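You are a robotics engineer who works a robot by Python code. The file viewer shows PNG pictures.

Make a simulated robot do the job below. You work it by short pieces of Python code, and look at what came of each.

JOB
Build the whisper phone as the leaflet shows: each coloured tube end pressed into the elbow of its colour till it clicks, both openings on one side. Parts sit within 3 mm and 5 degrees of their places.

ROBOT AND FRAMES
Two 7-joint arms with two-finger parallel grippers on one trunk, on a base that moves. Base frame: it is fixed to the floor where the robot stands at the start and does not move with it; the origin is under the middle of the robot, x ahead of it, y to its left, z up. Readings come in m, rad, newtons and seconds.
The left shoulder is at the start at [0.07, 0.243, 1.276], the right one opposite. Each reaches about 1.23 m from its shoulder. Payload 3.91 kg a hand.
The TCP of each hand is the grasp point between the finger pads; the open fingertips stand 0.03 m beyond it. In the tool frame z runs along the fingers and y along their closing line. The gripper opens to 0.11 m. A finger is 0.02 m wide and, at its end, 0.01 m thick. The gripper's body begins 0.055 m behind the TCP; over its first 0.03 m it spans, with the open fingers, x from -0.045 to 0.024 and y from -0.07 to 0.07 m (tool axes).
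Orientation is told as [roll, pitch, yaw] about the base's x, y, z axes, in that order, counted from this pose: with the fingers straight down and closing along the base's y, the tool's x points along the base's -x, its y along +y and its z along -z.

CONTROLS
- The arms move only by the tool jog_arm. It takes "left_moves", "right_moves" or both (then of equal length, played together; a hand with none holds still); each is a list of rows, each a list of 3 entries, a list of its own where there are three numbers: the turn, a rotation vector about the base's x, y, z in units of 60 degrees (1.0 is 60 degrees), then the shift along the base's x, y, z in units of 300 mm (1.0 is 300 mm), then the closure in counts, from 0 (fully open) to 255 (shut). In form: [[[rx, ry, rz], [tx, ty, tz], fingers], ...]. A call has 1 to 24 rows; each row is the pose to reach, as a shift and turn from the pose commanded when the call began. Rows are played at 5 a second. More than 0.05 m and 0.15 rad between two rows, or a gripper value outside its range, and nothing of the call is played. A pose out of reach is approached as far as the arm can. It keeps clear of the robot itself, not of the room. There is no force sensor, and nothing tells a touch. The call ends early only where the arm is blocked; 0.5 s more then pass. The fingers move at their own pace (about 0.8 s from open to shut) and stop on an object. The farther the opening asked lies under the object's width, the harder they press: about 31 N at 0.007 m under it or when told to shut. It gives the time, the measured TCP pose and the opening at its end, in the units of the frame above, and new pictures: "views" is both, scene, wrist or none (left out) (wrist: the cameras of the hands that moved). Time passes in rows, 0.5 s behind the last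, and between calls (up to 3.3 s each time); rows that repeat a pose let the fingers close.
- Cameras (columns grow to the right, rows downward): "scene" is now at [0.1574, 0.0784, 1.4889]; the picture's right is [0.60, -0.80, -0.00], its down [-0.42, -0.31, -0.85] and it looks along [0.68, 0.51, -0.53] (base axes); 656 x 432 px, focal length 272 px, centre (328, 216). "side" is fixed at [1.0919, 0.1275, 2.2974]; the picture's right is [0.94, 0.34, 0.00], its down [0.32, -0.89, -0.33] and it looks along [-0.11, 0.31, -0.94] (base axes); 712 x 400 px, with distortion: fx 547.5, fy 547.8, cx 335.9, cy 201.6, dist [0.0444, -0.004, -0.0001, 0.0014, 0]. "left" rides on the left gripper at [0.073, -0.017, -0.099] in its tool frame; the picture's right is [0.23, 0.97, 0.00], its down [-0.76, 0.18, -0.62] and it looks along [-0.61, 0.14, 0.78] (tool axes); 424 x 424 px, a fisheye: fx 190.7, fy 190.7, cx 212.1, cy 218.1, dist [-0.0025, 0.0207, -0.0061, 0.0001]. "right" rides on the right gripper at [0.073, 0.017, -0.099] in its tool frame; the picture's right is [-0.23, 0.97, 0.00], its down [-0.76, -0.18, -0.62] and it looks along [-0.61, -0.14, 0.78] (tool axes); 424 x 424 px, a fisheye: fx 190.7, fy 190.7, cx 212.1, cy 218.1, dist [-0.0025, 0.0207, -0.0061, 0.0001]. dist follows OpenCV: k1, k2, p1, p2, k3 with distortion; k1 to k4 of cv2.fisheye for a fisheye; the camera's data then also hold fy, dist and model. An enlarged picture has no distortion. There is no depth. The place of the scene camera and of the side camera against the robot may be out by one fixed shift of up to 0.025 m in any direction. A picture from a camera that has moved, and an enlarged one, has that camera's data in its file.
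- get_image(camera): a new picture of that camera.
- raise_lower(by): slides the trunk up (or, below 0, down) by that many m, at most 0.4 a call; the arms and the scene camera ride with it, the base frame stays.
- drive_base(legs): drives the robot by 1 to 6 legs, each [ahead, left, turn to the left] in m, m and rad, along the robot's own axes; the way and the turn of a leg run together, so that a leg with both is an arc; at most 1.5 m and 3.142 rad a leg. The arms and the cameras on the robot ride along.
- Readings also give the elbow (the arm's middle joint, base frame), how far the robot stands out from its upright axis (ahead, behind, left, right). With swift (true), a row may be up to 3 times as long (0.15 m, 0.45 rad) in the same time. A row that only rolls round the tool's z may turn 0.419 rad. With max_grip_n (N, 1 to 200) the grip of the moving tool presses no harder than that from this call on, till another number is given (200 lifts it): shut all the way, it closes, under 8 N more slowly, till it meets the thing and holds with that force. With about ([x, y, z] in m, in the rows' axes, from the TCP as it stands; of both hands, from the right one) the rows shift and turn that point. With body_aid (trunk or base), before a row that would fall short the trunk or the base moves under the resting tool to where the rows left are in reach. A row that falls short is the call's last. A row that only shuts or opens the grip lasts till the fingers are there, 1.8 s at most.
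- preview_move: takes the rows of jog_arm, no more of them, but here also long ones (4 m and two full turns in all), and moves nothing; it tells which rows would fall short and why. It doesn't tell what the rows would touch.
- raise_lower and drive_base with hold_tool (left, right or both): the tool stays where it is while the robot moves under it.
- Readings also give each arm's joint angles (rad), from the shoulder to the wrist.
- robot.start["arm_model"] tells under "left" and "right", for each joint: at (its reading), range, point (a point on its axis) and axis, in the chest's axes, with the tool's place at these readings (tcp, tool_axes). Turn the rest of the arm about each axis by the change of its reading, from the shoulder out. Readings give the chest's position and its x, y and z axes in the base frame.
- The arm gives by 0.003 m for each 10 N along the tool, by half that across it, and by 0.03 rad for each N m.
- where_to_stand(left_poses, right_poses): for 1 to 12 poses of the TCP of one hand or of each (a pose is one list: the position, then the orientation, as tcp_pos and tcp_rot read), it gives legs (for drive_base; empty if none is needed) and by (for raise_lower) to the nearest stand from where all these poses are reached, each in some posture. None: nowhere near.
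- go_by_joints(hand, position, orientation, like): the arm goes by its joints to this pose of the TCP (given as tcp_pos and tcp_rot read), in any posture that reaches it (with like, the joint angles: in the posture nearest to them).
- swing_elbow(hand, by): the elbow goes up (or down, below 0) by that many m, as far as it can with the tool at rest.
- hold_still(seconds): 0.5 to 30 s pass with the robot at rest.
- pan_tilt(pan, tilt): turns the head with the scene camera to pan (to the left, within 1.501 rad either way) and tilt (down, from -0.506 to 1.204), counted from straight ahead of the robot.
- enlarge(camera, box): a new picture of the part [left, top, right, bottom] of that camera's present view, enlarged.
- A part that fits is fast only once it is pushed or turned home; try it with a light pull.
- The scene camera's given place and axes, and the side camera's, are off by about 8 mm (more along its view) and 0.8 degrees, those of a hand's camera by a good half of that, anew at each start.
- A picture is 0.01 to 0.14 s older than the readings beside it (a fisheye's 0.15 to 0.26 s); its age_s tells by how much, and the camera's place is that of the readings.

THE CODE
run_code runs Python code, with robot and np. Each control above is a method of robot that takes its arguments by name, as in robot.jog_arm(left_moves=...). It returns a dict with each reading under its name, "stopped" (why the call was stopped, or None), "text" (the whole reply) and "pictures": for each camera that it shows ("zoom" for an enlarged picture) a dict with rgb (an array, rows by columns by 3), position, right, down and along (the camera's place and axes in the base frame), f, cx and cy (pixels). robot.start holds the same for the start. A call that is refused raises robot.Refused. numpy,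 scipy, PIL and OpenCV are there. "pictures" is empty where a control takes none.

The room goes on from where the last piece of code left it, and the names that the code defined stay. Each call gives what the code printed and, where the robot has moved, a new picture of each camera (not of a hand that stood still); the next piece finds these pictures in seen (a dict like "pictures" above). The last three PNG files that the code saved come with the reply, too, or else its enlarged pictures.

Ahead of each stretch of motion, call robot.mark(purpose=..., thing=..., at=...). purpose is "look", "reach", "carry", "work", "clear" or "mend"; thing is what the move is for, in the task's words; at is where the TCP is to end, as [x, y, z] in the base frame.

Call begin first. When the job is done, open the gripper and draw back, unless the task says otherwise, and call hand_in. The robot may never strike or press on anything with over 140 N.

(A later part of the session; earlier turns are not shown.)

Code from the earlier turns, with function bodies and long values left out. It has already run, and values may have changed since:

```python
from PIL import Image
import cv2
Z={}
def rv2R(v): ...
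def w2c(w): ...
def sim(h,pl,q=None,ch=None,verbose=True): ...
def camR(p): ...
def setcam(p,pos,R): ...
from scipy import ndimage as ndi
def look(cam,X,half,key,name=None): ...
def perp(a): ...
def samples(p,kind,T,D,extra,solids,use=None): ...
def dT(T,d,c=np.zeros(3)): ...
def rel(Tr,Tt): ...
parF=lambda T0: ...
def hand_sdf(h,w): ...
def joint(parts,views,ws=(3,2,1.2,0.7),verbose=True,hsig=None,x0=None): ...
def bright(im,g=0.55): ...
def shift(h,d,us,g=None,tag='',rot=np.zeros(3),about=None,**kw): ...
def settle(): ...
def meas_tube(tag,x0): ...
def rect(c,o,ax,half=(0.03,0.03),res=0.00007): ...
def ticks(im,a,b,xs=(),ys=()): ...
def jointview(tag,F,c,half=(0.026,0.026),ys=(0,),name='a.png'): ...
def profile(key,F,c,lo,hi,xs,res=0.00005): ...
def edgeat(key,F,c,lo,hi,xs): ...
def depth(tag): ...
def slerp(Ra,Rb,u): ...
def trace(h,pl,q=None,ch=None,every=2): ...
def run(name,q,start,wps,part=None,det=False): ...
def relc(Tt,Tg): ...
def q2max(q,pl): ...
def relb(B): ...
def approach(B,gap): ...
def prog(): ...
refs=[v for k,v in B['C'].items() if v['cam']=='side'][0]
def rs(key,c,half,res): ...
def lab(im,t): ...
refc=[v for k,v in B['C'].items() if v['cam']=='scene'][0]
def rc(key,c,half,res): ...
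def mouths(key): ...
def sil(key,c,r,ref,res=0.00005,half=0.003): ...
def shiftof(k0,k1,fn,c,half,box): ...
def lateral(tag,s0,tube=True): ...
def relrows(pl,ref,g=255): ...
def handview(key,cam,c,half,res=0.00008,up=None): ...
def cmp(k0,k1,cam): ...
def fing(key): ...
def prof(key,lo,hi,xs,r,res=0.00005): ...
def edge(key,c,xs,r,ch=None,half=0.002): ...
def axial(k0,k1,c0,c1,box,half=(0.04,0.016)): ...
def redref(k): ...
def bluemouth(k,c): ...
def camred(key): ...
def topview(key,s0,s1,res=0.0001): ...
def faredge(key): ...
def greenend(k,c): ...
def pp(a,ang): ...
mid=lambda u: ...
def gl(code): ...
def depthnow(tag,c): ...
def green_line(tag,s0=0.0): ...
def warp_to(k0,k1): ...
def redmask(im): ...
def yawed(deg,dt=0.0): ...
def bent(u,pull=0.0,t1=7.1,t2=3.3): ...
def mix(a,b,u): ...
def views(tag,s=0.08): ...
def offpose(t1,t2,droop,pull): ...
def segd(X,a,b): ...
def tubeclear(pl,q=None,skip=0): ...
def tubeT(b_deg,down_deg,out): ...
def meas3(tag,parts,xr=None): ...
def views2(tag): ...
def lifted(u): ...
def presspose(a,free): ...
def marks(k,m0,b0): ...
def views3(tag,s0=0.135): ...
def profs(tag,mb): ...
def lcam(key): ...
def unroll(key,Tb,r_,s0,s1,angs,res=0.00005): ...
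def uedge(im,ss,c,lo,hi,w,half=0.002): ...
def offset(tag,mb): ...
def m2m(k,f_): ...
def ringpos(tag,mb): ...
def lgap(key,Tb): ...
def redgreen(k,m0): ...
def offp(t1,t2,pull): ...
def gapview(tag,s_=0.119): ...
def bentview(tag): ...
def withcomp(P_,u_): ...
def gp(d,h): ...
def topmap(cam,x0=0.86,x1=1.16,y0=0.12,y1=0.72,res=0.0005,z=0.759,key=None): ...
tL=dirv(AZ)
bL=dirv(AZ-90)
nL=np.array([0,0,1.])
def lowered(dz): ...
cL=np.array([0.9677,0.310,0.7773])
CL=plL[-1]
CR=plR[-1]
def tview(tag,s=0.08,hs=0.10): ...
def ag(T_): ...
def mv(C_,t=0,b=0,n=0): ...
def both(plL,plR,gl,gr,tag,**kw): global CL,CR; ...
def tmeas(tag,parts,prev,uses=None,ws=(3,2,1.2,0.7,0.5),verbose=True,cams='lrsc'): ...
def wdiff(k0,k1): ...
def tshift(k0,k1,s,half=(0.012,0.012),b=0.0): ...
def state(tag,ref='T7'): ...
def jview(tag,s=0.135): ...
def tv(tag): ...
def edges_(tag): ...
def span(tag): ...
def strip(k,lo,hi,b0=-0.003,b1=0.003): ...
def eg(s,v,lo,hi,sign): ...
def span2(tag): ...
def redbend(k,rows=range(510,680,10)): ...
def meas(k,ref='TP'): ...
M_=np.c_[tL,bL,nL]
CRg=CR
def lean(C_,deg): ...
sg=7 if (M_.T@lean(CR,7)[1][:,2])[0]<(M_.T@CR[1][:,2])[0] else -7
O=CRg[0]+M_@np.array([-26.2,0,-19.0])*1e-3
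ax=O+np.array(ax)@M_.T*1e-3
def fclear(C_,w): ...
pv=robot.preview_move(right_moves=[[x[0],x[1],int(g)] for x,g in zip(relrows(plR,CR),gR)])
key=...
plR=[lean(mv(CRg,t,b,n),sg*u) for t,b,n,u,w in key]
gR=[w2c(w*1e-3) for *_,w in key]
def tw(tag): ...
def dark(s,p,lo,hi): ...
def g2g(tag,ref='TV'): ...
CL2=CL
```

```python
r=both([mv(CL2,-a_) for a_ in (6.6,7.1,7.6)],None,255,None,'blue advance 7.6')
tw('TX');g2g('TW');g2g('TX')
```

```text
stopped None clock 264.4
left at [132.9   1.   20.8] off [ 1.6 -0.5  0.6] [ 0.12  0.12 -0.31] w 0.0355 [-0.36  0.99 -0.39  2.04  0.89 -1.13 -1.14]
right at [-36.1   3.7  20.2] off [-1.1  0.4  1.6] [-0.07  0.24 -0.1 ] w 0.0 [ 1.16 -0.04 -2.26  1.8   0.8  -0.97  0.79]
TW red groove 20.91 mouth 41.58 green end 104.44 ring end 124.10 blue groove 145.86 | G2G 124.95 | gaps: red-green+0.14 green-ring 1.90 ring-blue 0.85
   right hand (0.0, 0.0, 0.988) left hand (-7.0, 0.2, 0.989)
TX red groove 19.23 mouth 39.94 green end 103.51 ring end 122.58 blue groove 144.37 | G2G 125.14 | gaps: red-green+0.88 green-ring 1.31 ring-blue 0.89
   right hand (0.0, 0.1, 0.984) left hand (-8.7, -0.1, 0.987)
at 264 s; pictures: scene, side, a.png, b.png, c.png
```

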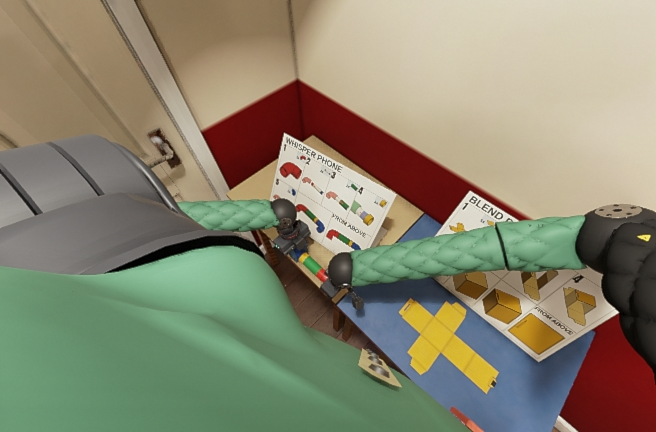

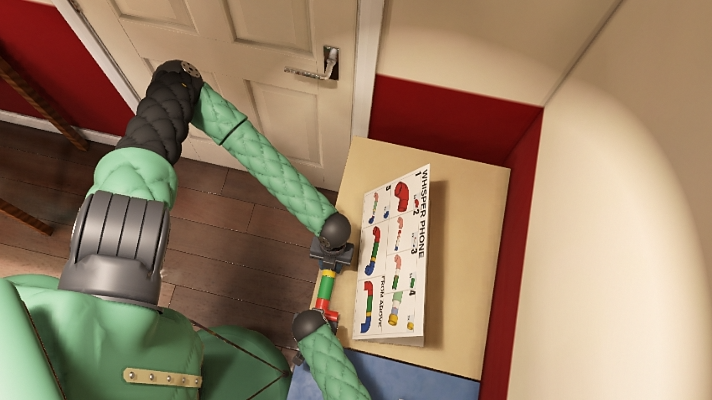

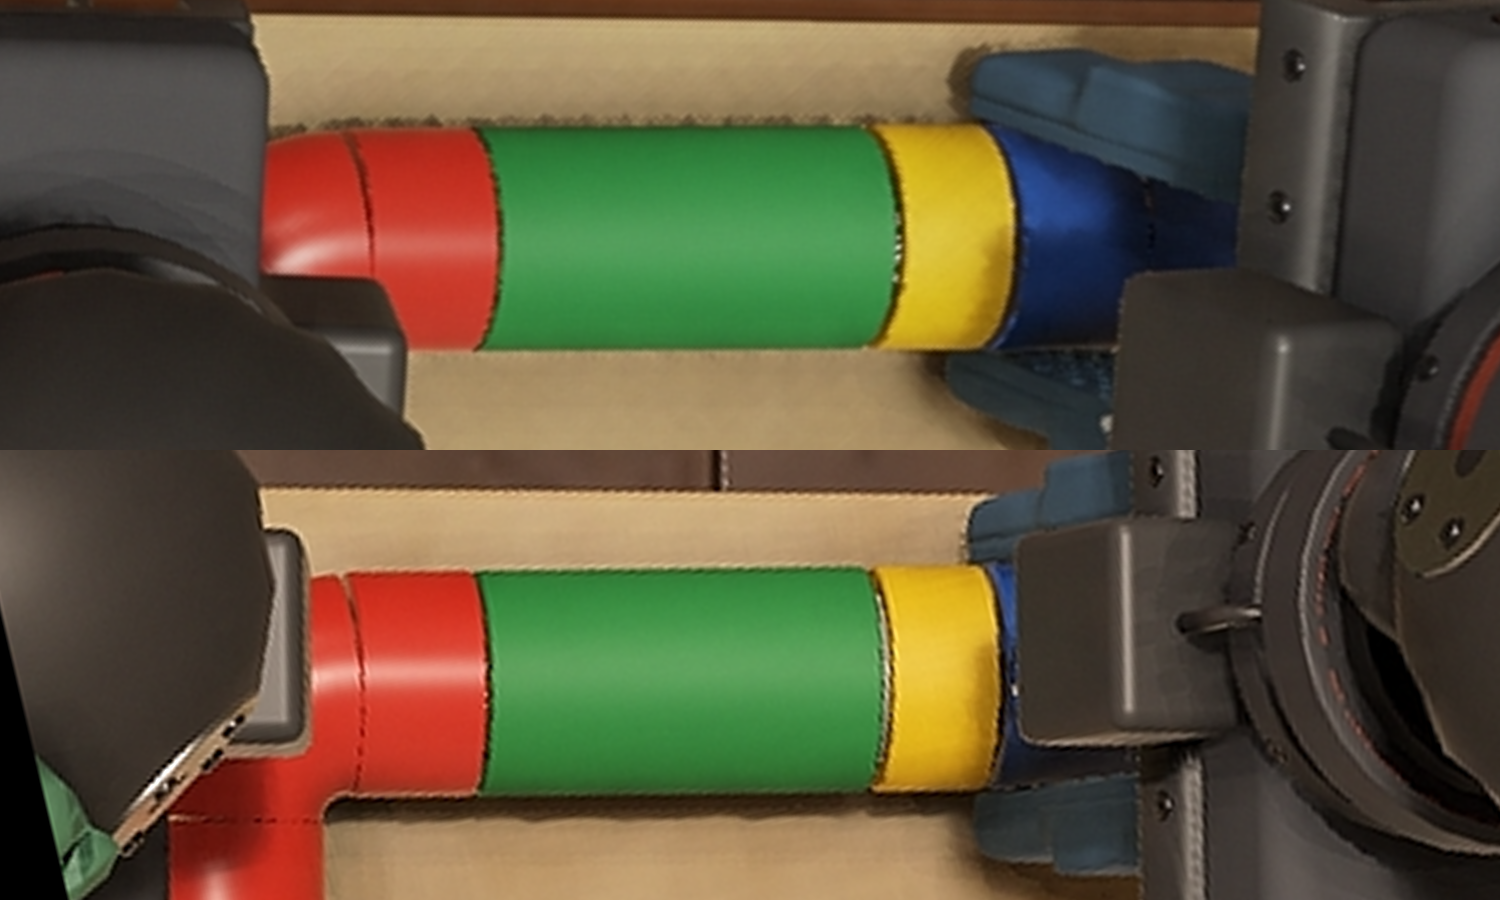

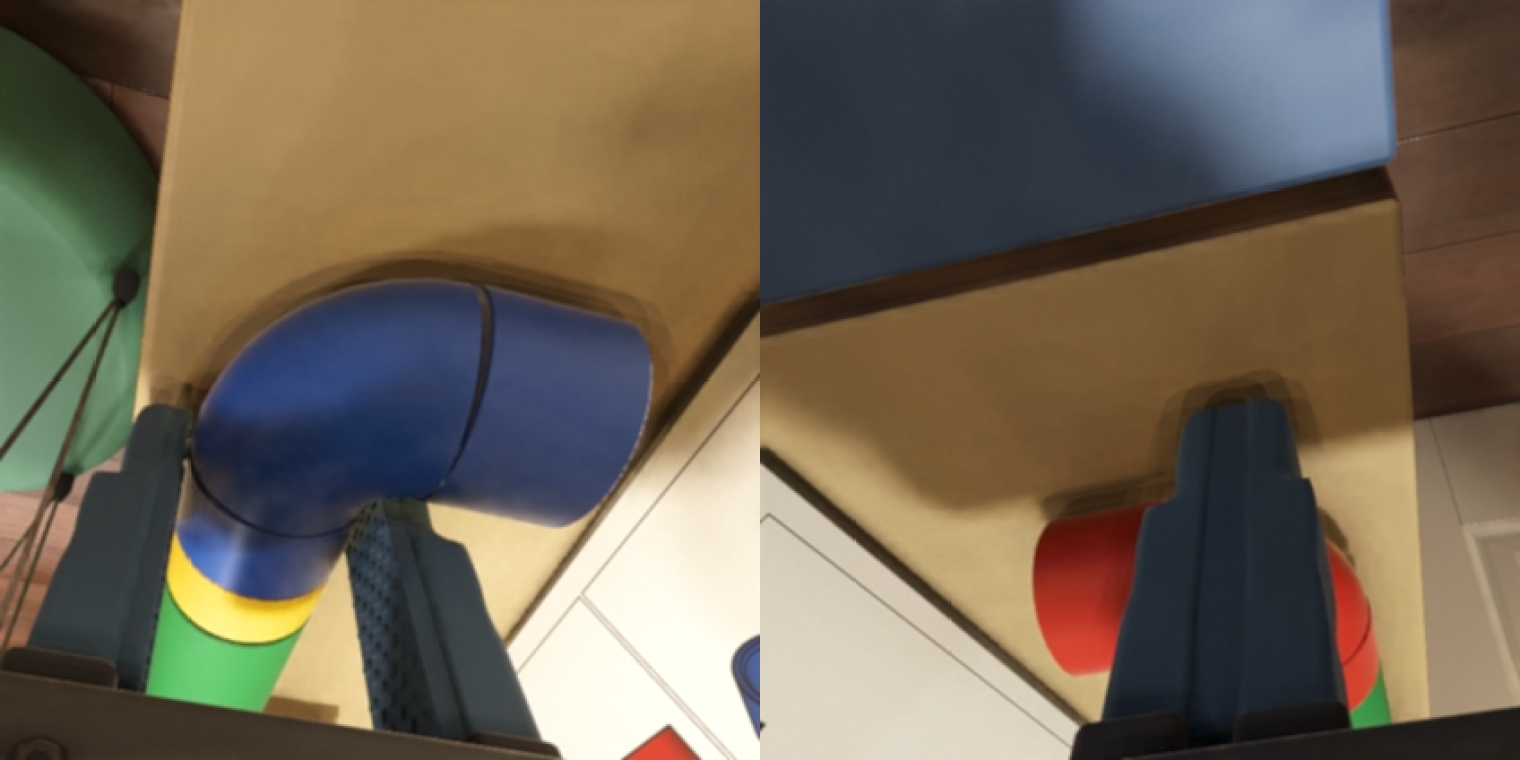

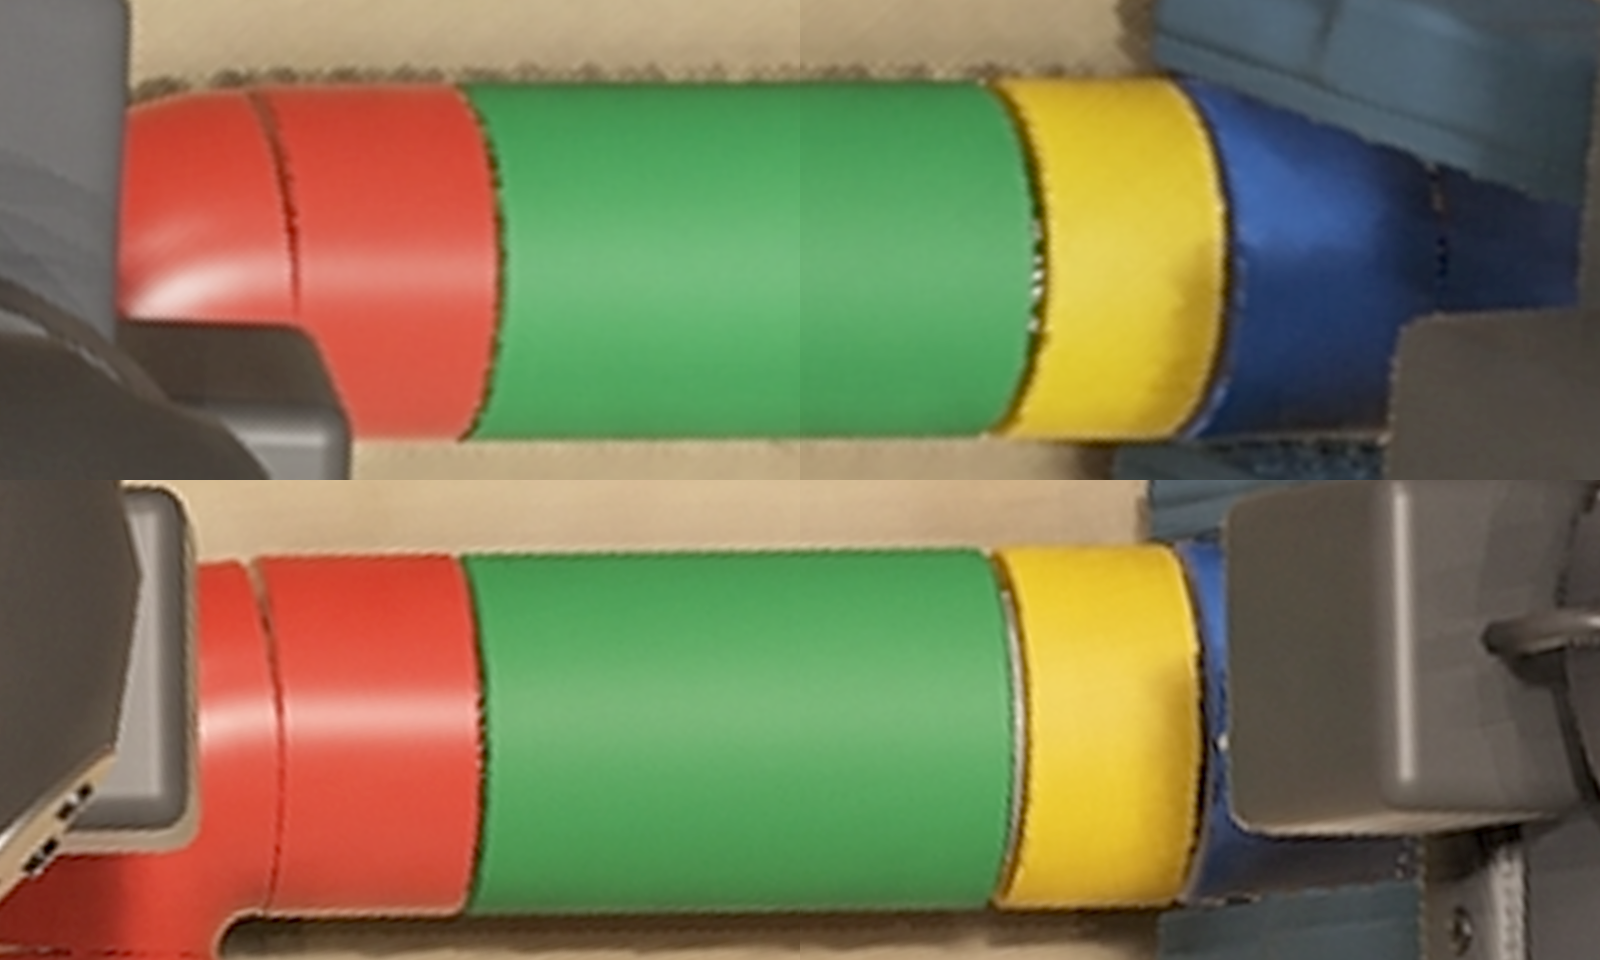

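```python
r=both([mv(CL2,-a_) for a_ in (8.2,8.7,9.2)],None,255,None,'blue advance 9.2')
tw('TY');g2g('TX');g2g('TY')
```

```text
stopped None clock 265.4
left at [129.9  -0.4  20.3] off [ 0.3 -1.9  0.1] [ 0.01  0.12 -0.29] w 0.0355 [-0.36  0.99 -0.39  2.05  0.88 -1.13 -1.14]
right at [-36.    3.7  20.2] off [-1.   0.4  1.6] [-0.07  0.24 -0.1 ] w 0.0 [ 1.16 -0.04 -2.26  1.8   0.8  -0.97  0.79]
TX red groove 19.23 mouth 39.94 green end 103.51 ring end 122.58 blue groove 144.37 | G2G 125.14 | gaps: red-green+0.88 green-ring 1.31 ring-blue 0.89
   right hand (0.0, 0.1, 0.984) left hand (-8.7, -0.1, 0.987)
TY red groove 17.55 mouth 38.39 green end 101.80 ring end 121.42 blue groove 142.82 | G2G 125.27 | gaps: red-green+0.85 green-ring 1.86 ring-blue 0.50
   right hand (0.0, 0.1, 0.981) left hand (-10.9, -0.5, 0.993)
at 265 s; pictures: scene, side, a.png, b.png, c.png
```

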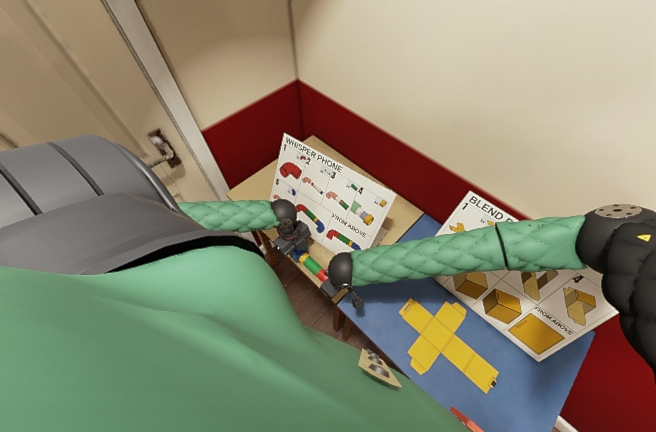

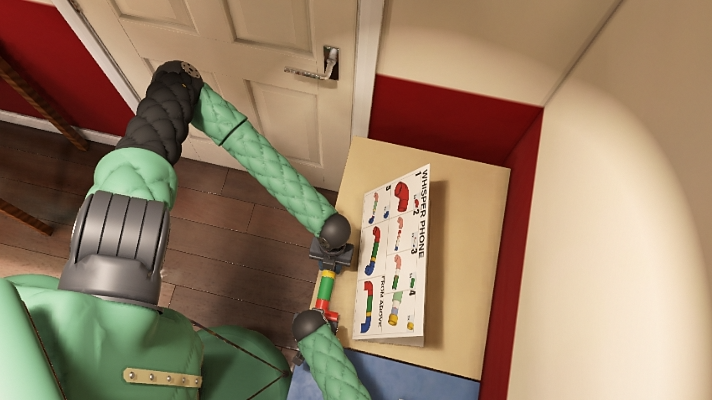

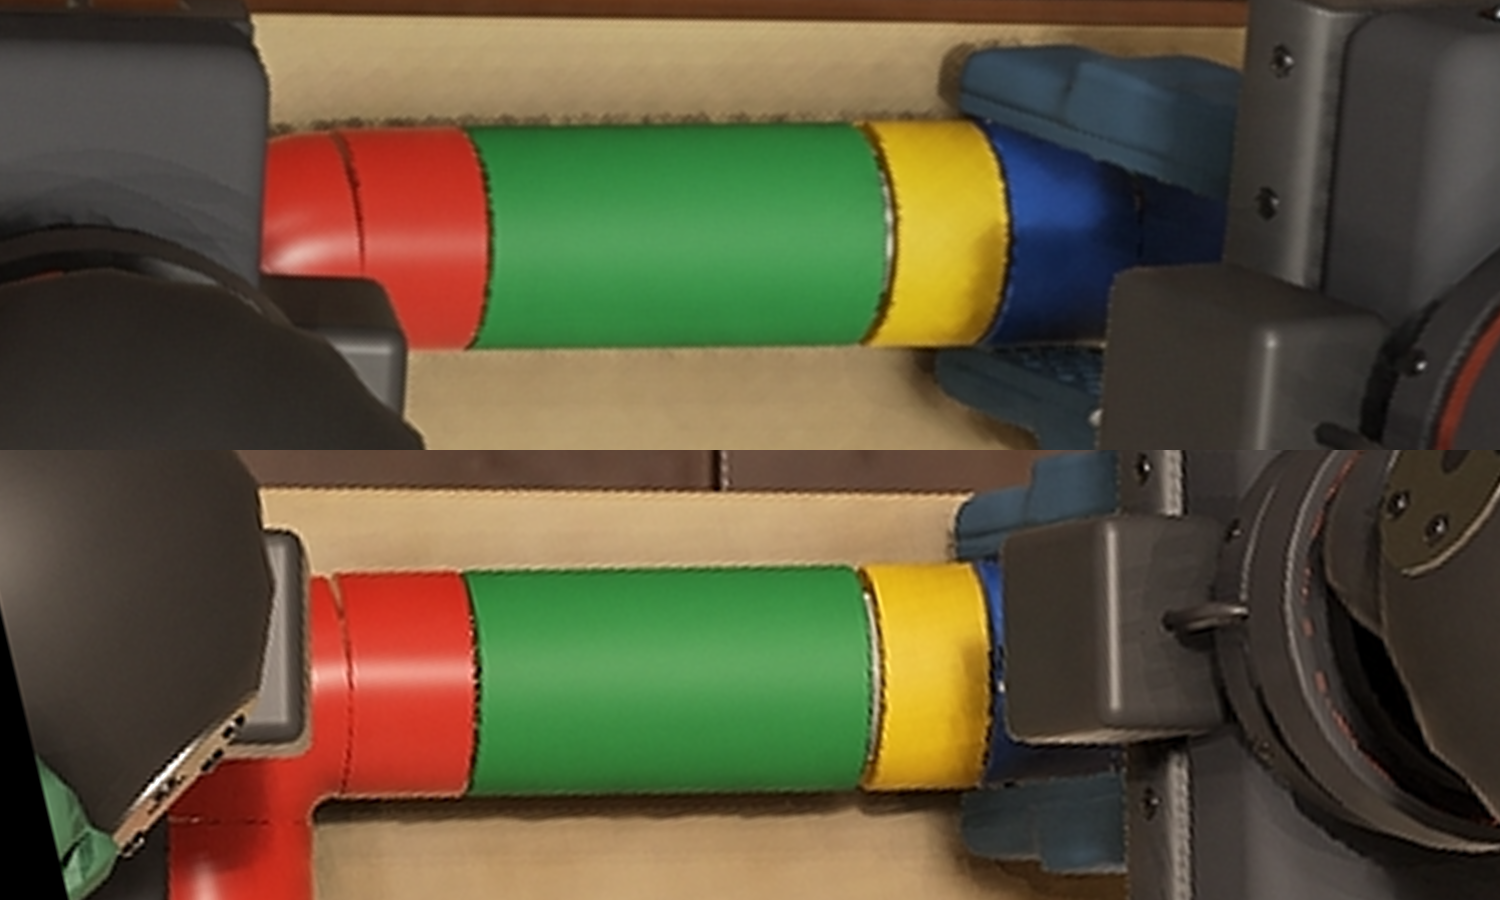

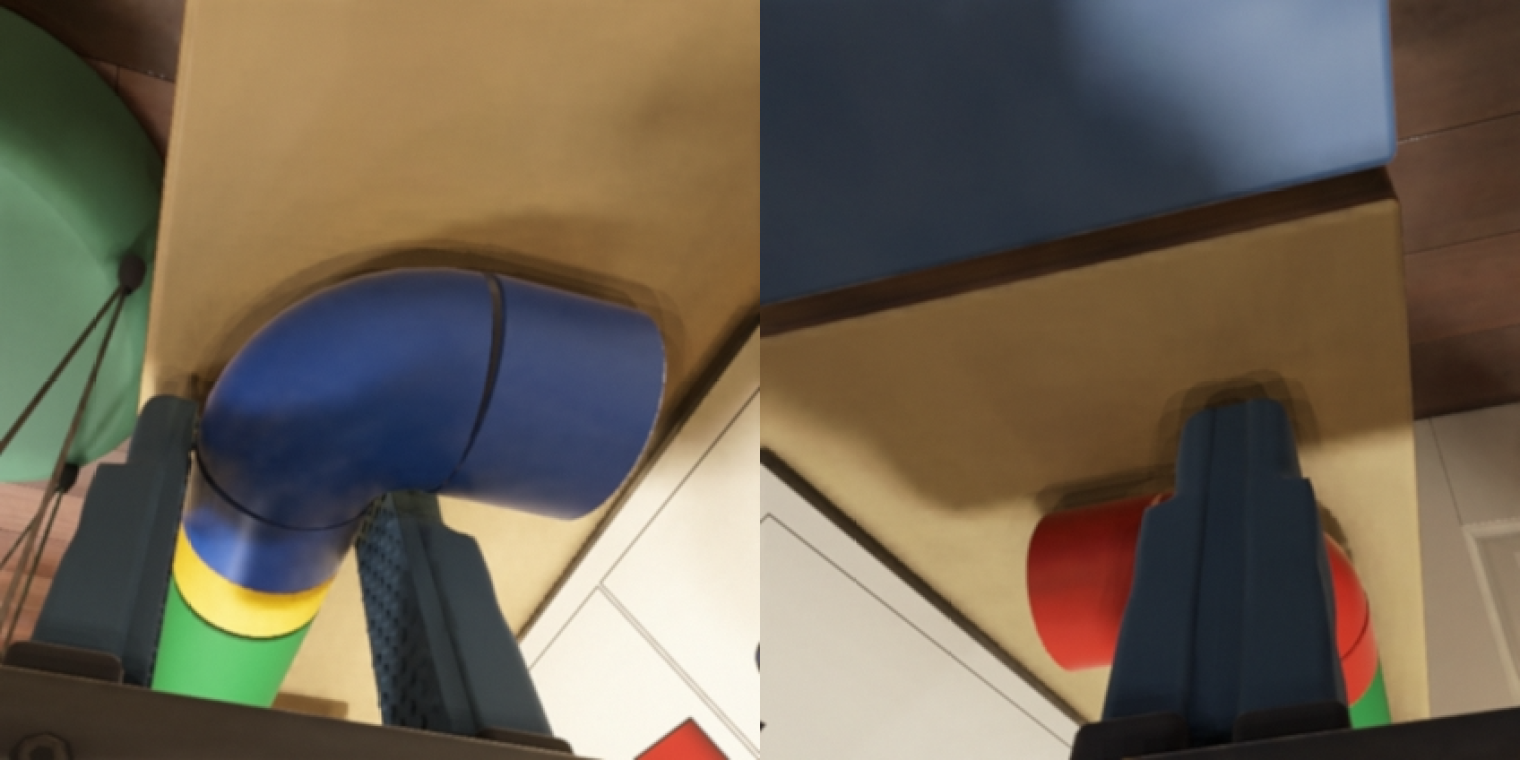

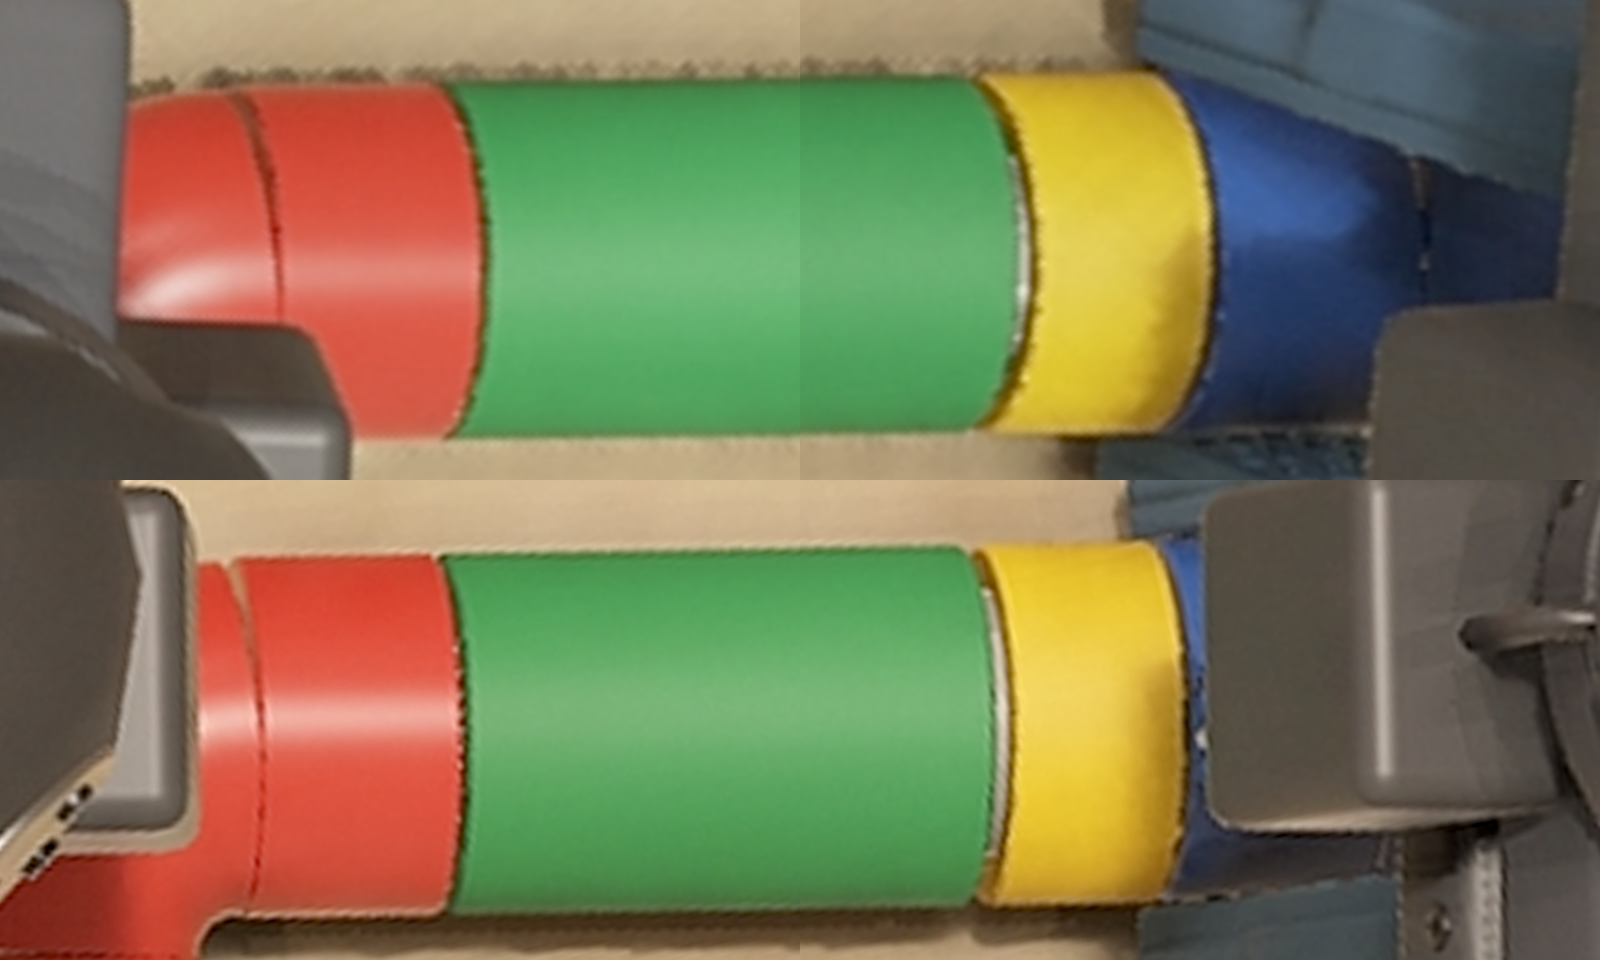

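```python
r=both([mv(CL2,-a_,b_) for a_,b_ in ((9.8,0.2),(10.3,0.4),(10.8,0.5))],None,255,None,'blue advance 10.8')
tw('TZ');g2g('TY');g2g('TZ')
```

```text
stopped None clock 266.3
left at [129.2   1.2  20.6] off [ 1.2 -0.8  0.4] [ 0.12  0.23 -0.31] w 0.0355 [-0.36  0.98 -0.4   2.05  0.88 -1.13 -1.14]
right at [-36.4   3.8  20.2] off [-1.4  0.4  1.6] [-0.07  0.24 -0.15] w 0.0 [ 1.16 -0.04 -2.26  1.8   0.8  -0.97  0.79]
TY red groove 17.55 mouth 38.39 green end 101.80 ring end 121.42 blue groove 142.82 | G2G 125.27 | gaps: red-green+0.85 green-ring 1.86 ring-blue 0.50
   right hand (0.0, 0.1, 0.981) left hand (-10.9, -0.5, 0.993)
TZ red groove 16.67 mouth 37.39 green end 100.78 ring end 120.43 blue groove 141.51 | G2G 124.84 | gaps: red-green+0.71 green-ring 1.89 ring-blue 0.18
   right hand (-0.2, 0.1, 0.977) left hand (-12.0, 0.4, 0.933)
at 266 s; pictures: scene, side, a.png, b.png, c.png
```

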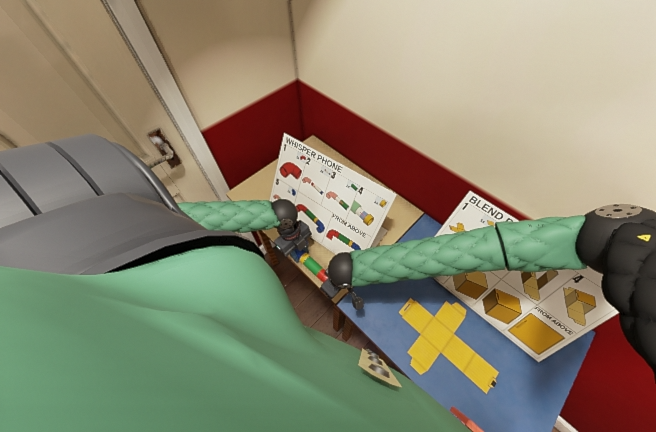

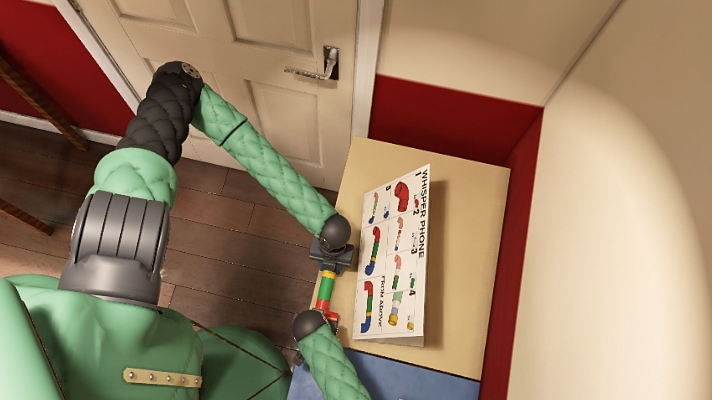

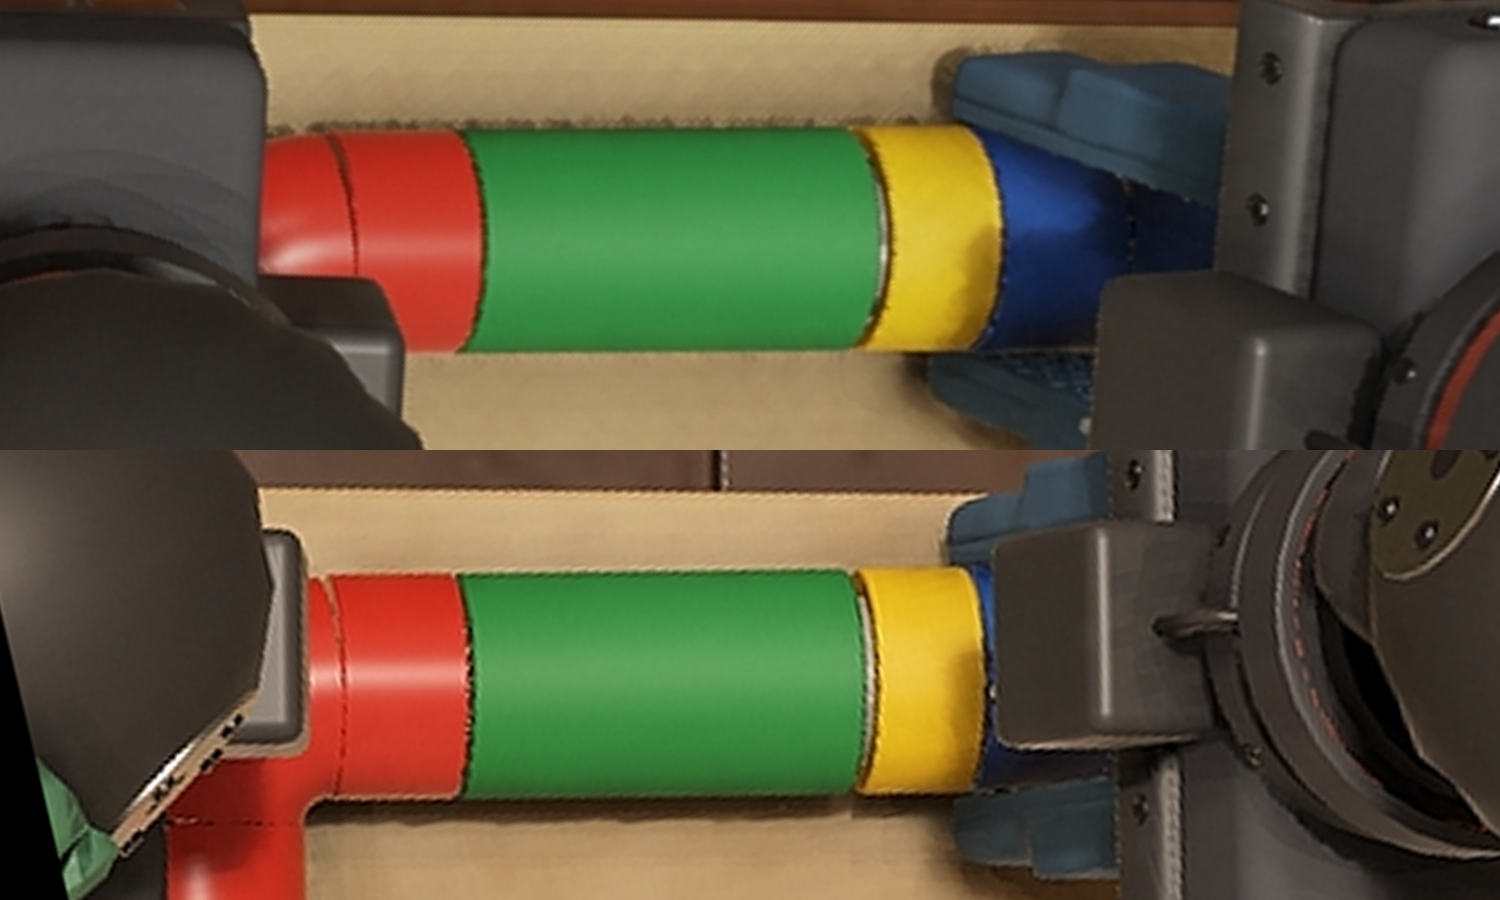

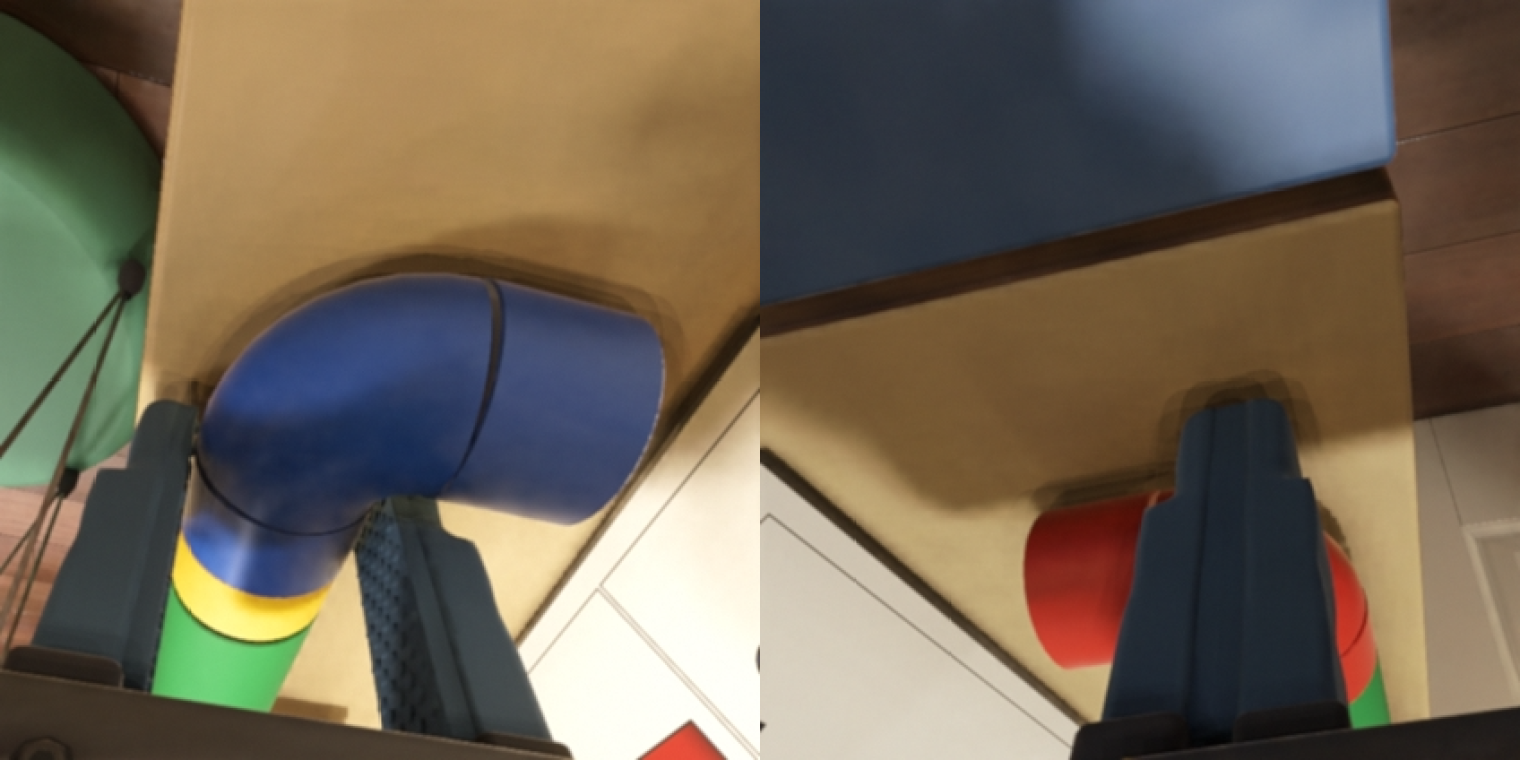

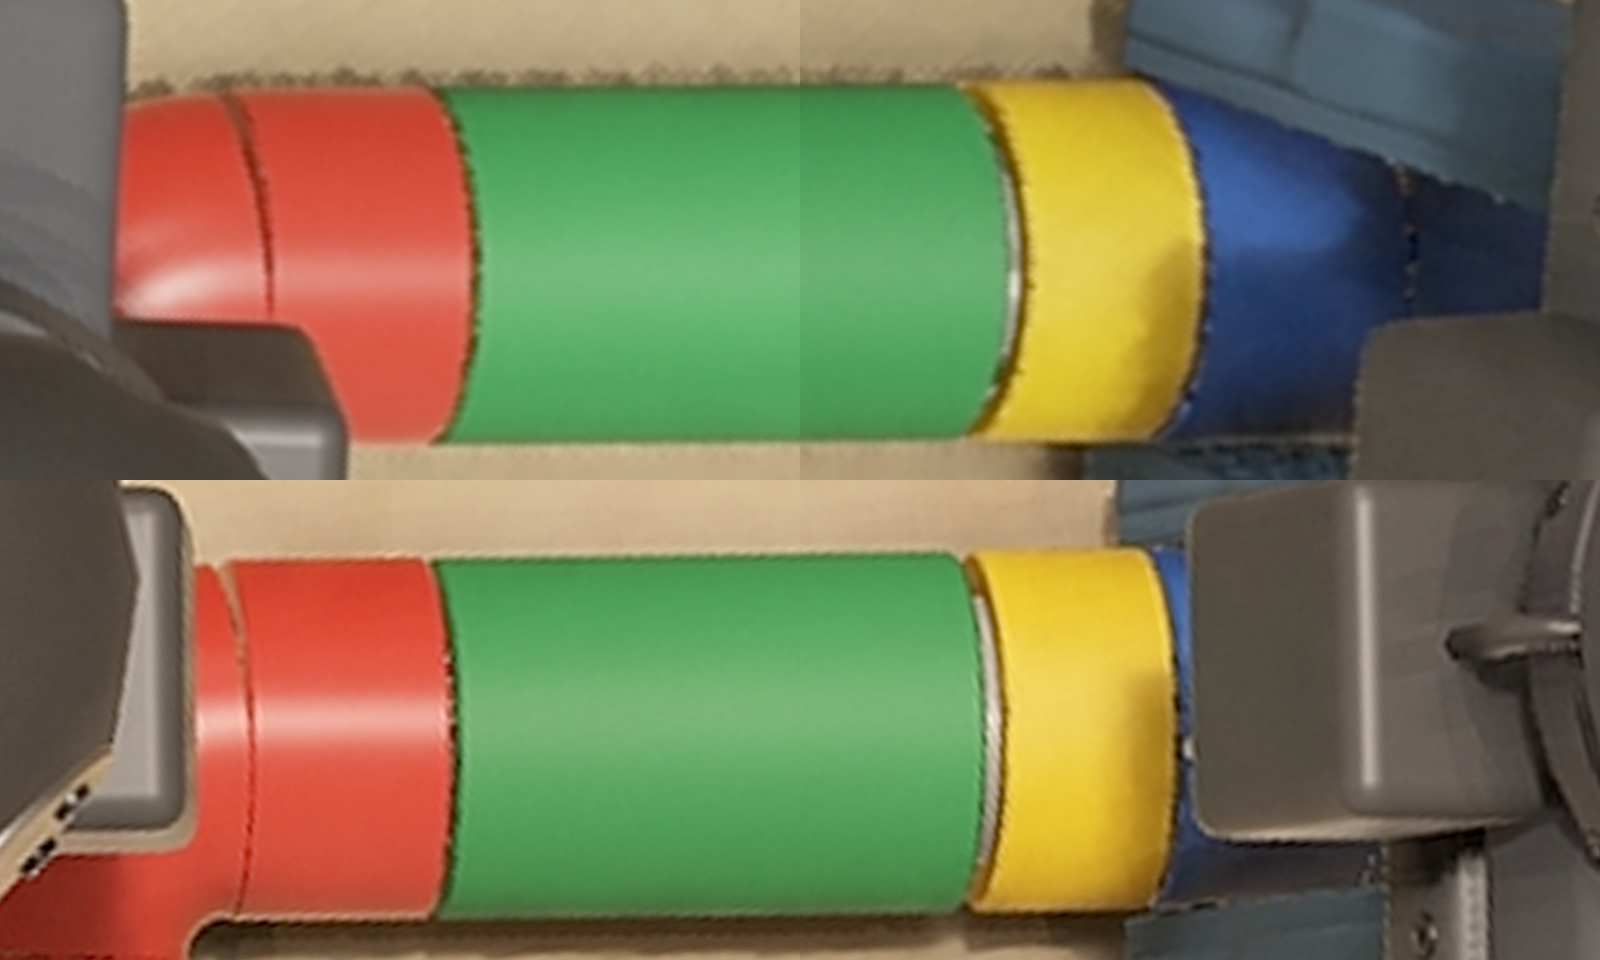

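```python
r=both([mv(CL2,-a_,0.5) for a_ in (11.3,11.8)],None,255,None,'blue advance 11.8')
tw('U0');g2g('TZ');g2g('U0','TZ');print('right vs TV',tshift('sTV','sU0',0.002,(0.02,0.009),b=-0.009))
```

```text
stopped None clock 266.8
left at [128.7   1.3  20.3] off [ 1.7 -0.7  0.1] [ 0.12  0.23 -0.31] w 0.0355 [-0.36  0.98 -0.4   2.05  0.88 -1.13 -1.14]
right at [-36.6   3.8  20.4] off [-1.6  0.4  1.8] [-0.07  0.18 -0.15] w 0.0 [ 1.16 -0.04 -2.26  1.8   0.8  -0.97  0.79]
TZ red groove 16.67 mouth 37.39 green end 100.78 ring end 120.43 blue groove 141.51 | G2G 124.84 | gaps: red-green+0.71 green-ring 1.89 ring-blue 0.18
   right hand (-0.2, 0.1, 0.977) left hand (-12.0, 0.4, 0.933)
U0 red groove 16.19 mouth 37.01 green end 100.52 ring end 119.84 blue groove 139.49 | G2G 123.30 | gaps: red-green+0.94 green-ring 1.55 ring-blue -1.25
   right hand (-0.1, 0.0, 0.995) left hand (-0.7, 0.1, 0.993)
right vs TV (-0.3, 0.1, 0.976)
at 267 s; pictures: scene, side, a.png, b.png, c.png
```

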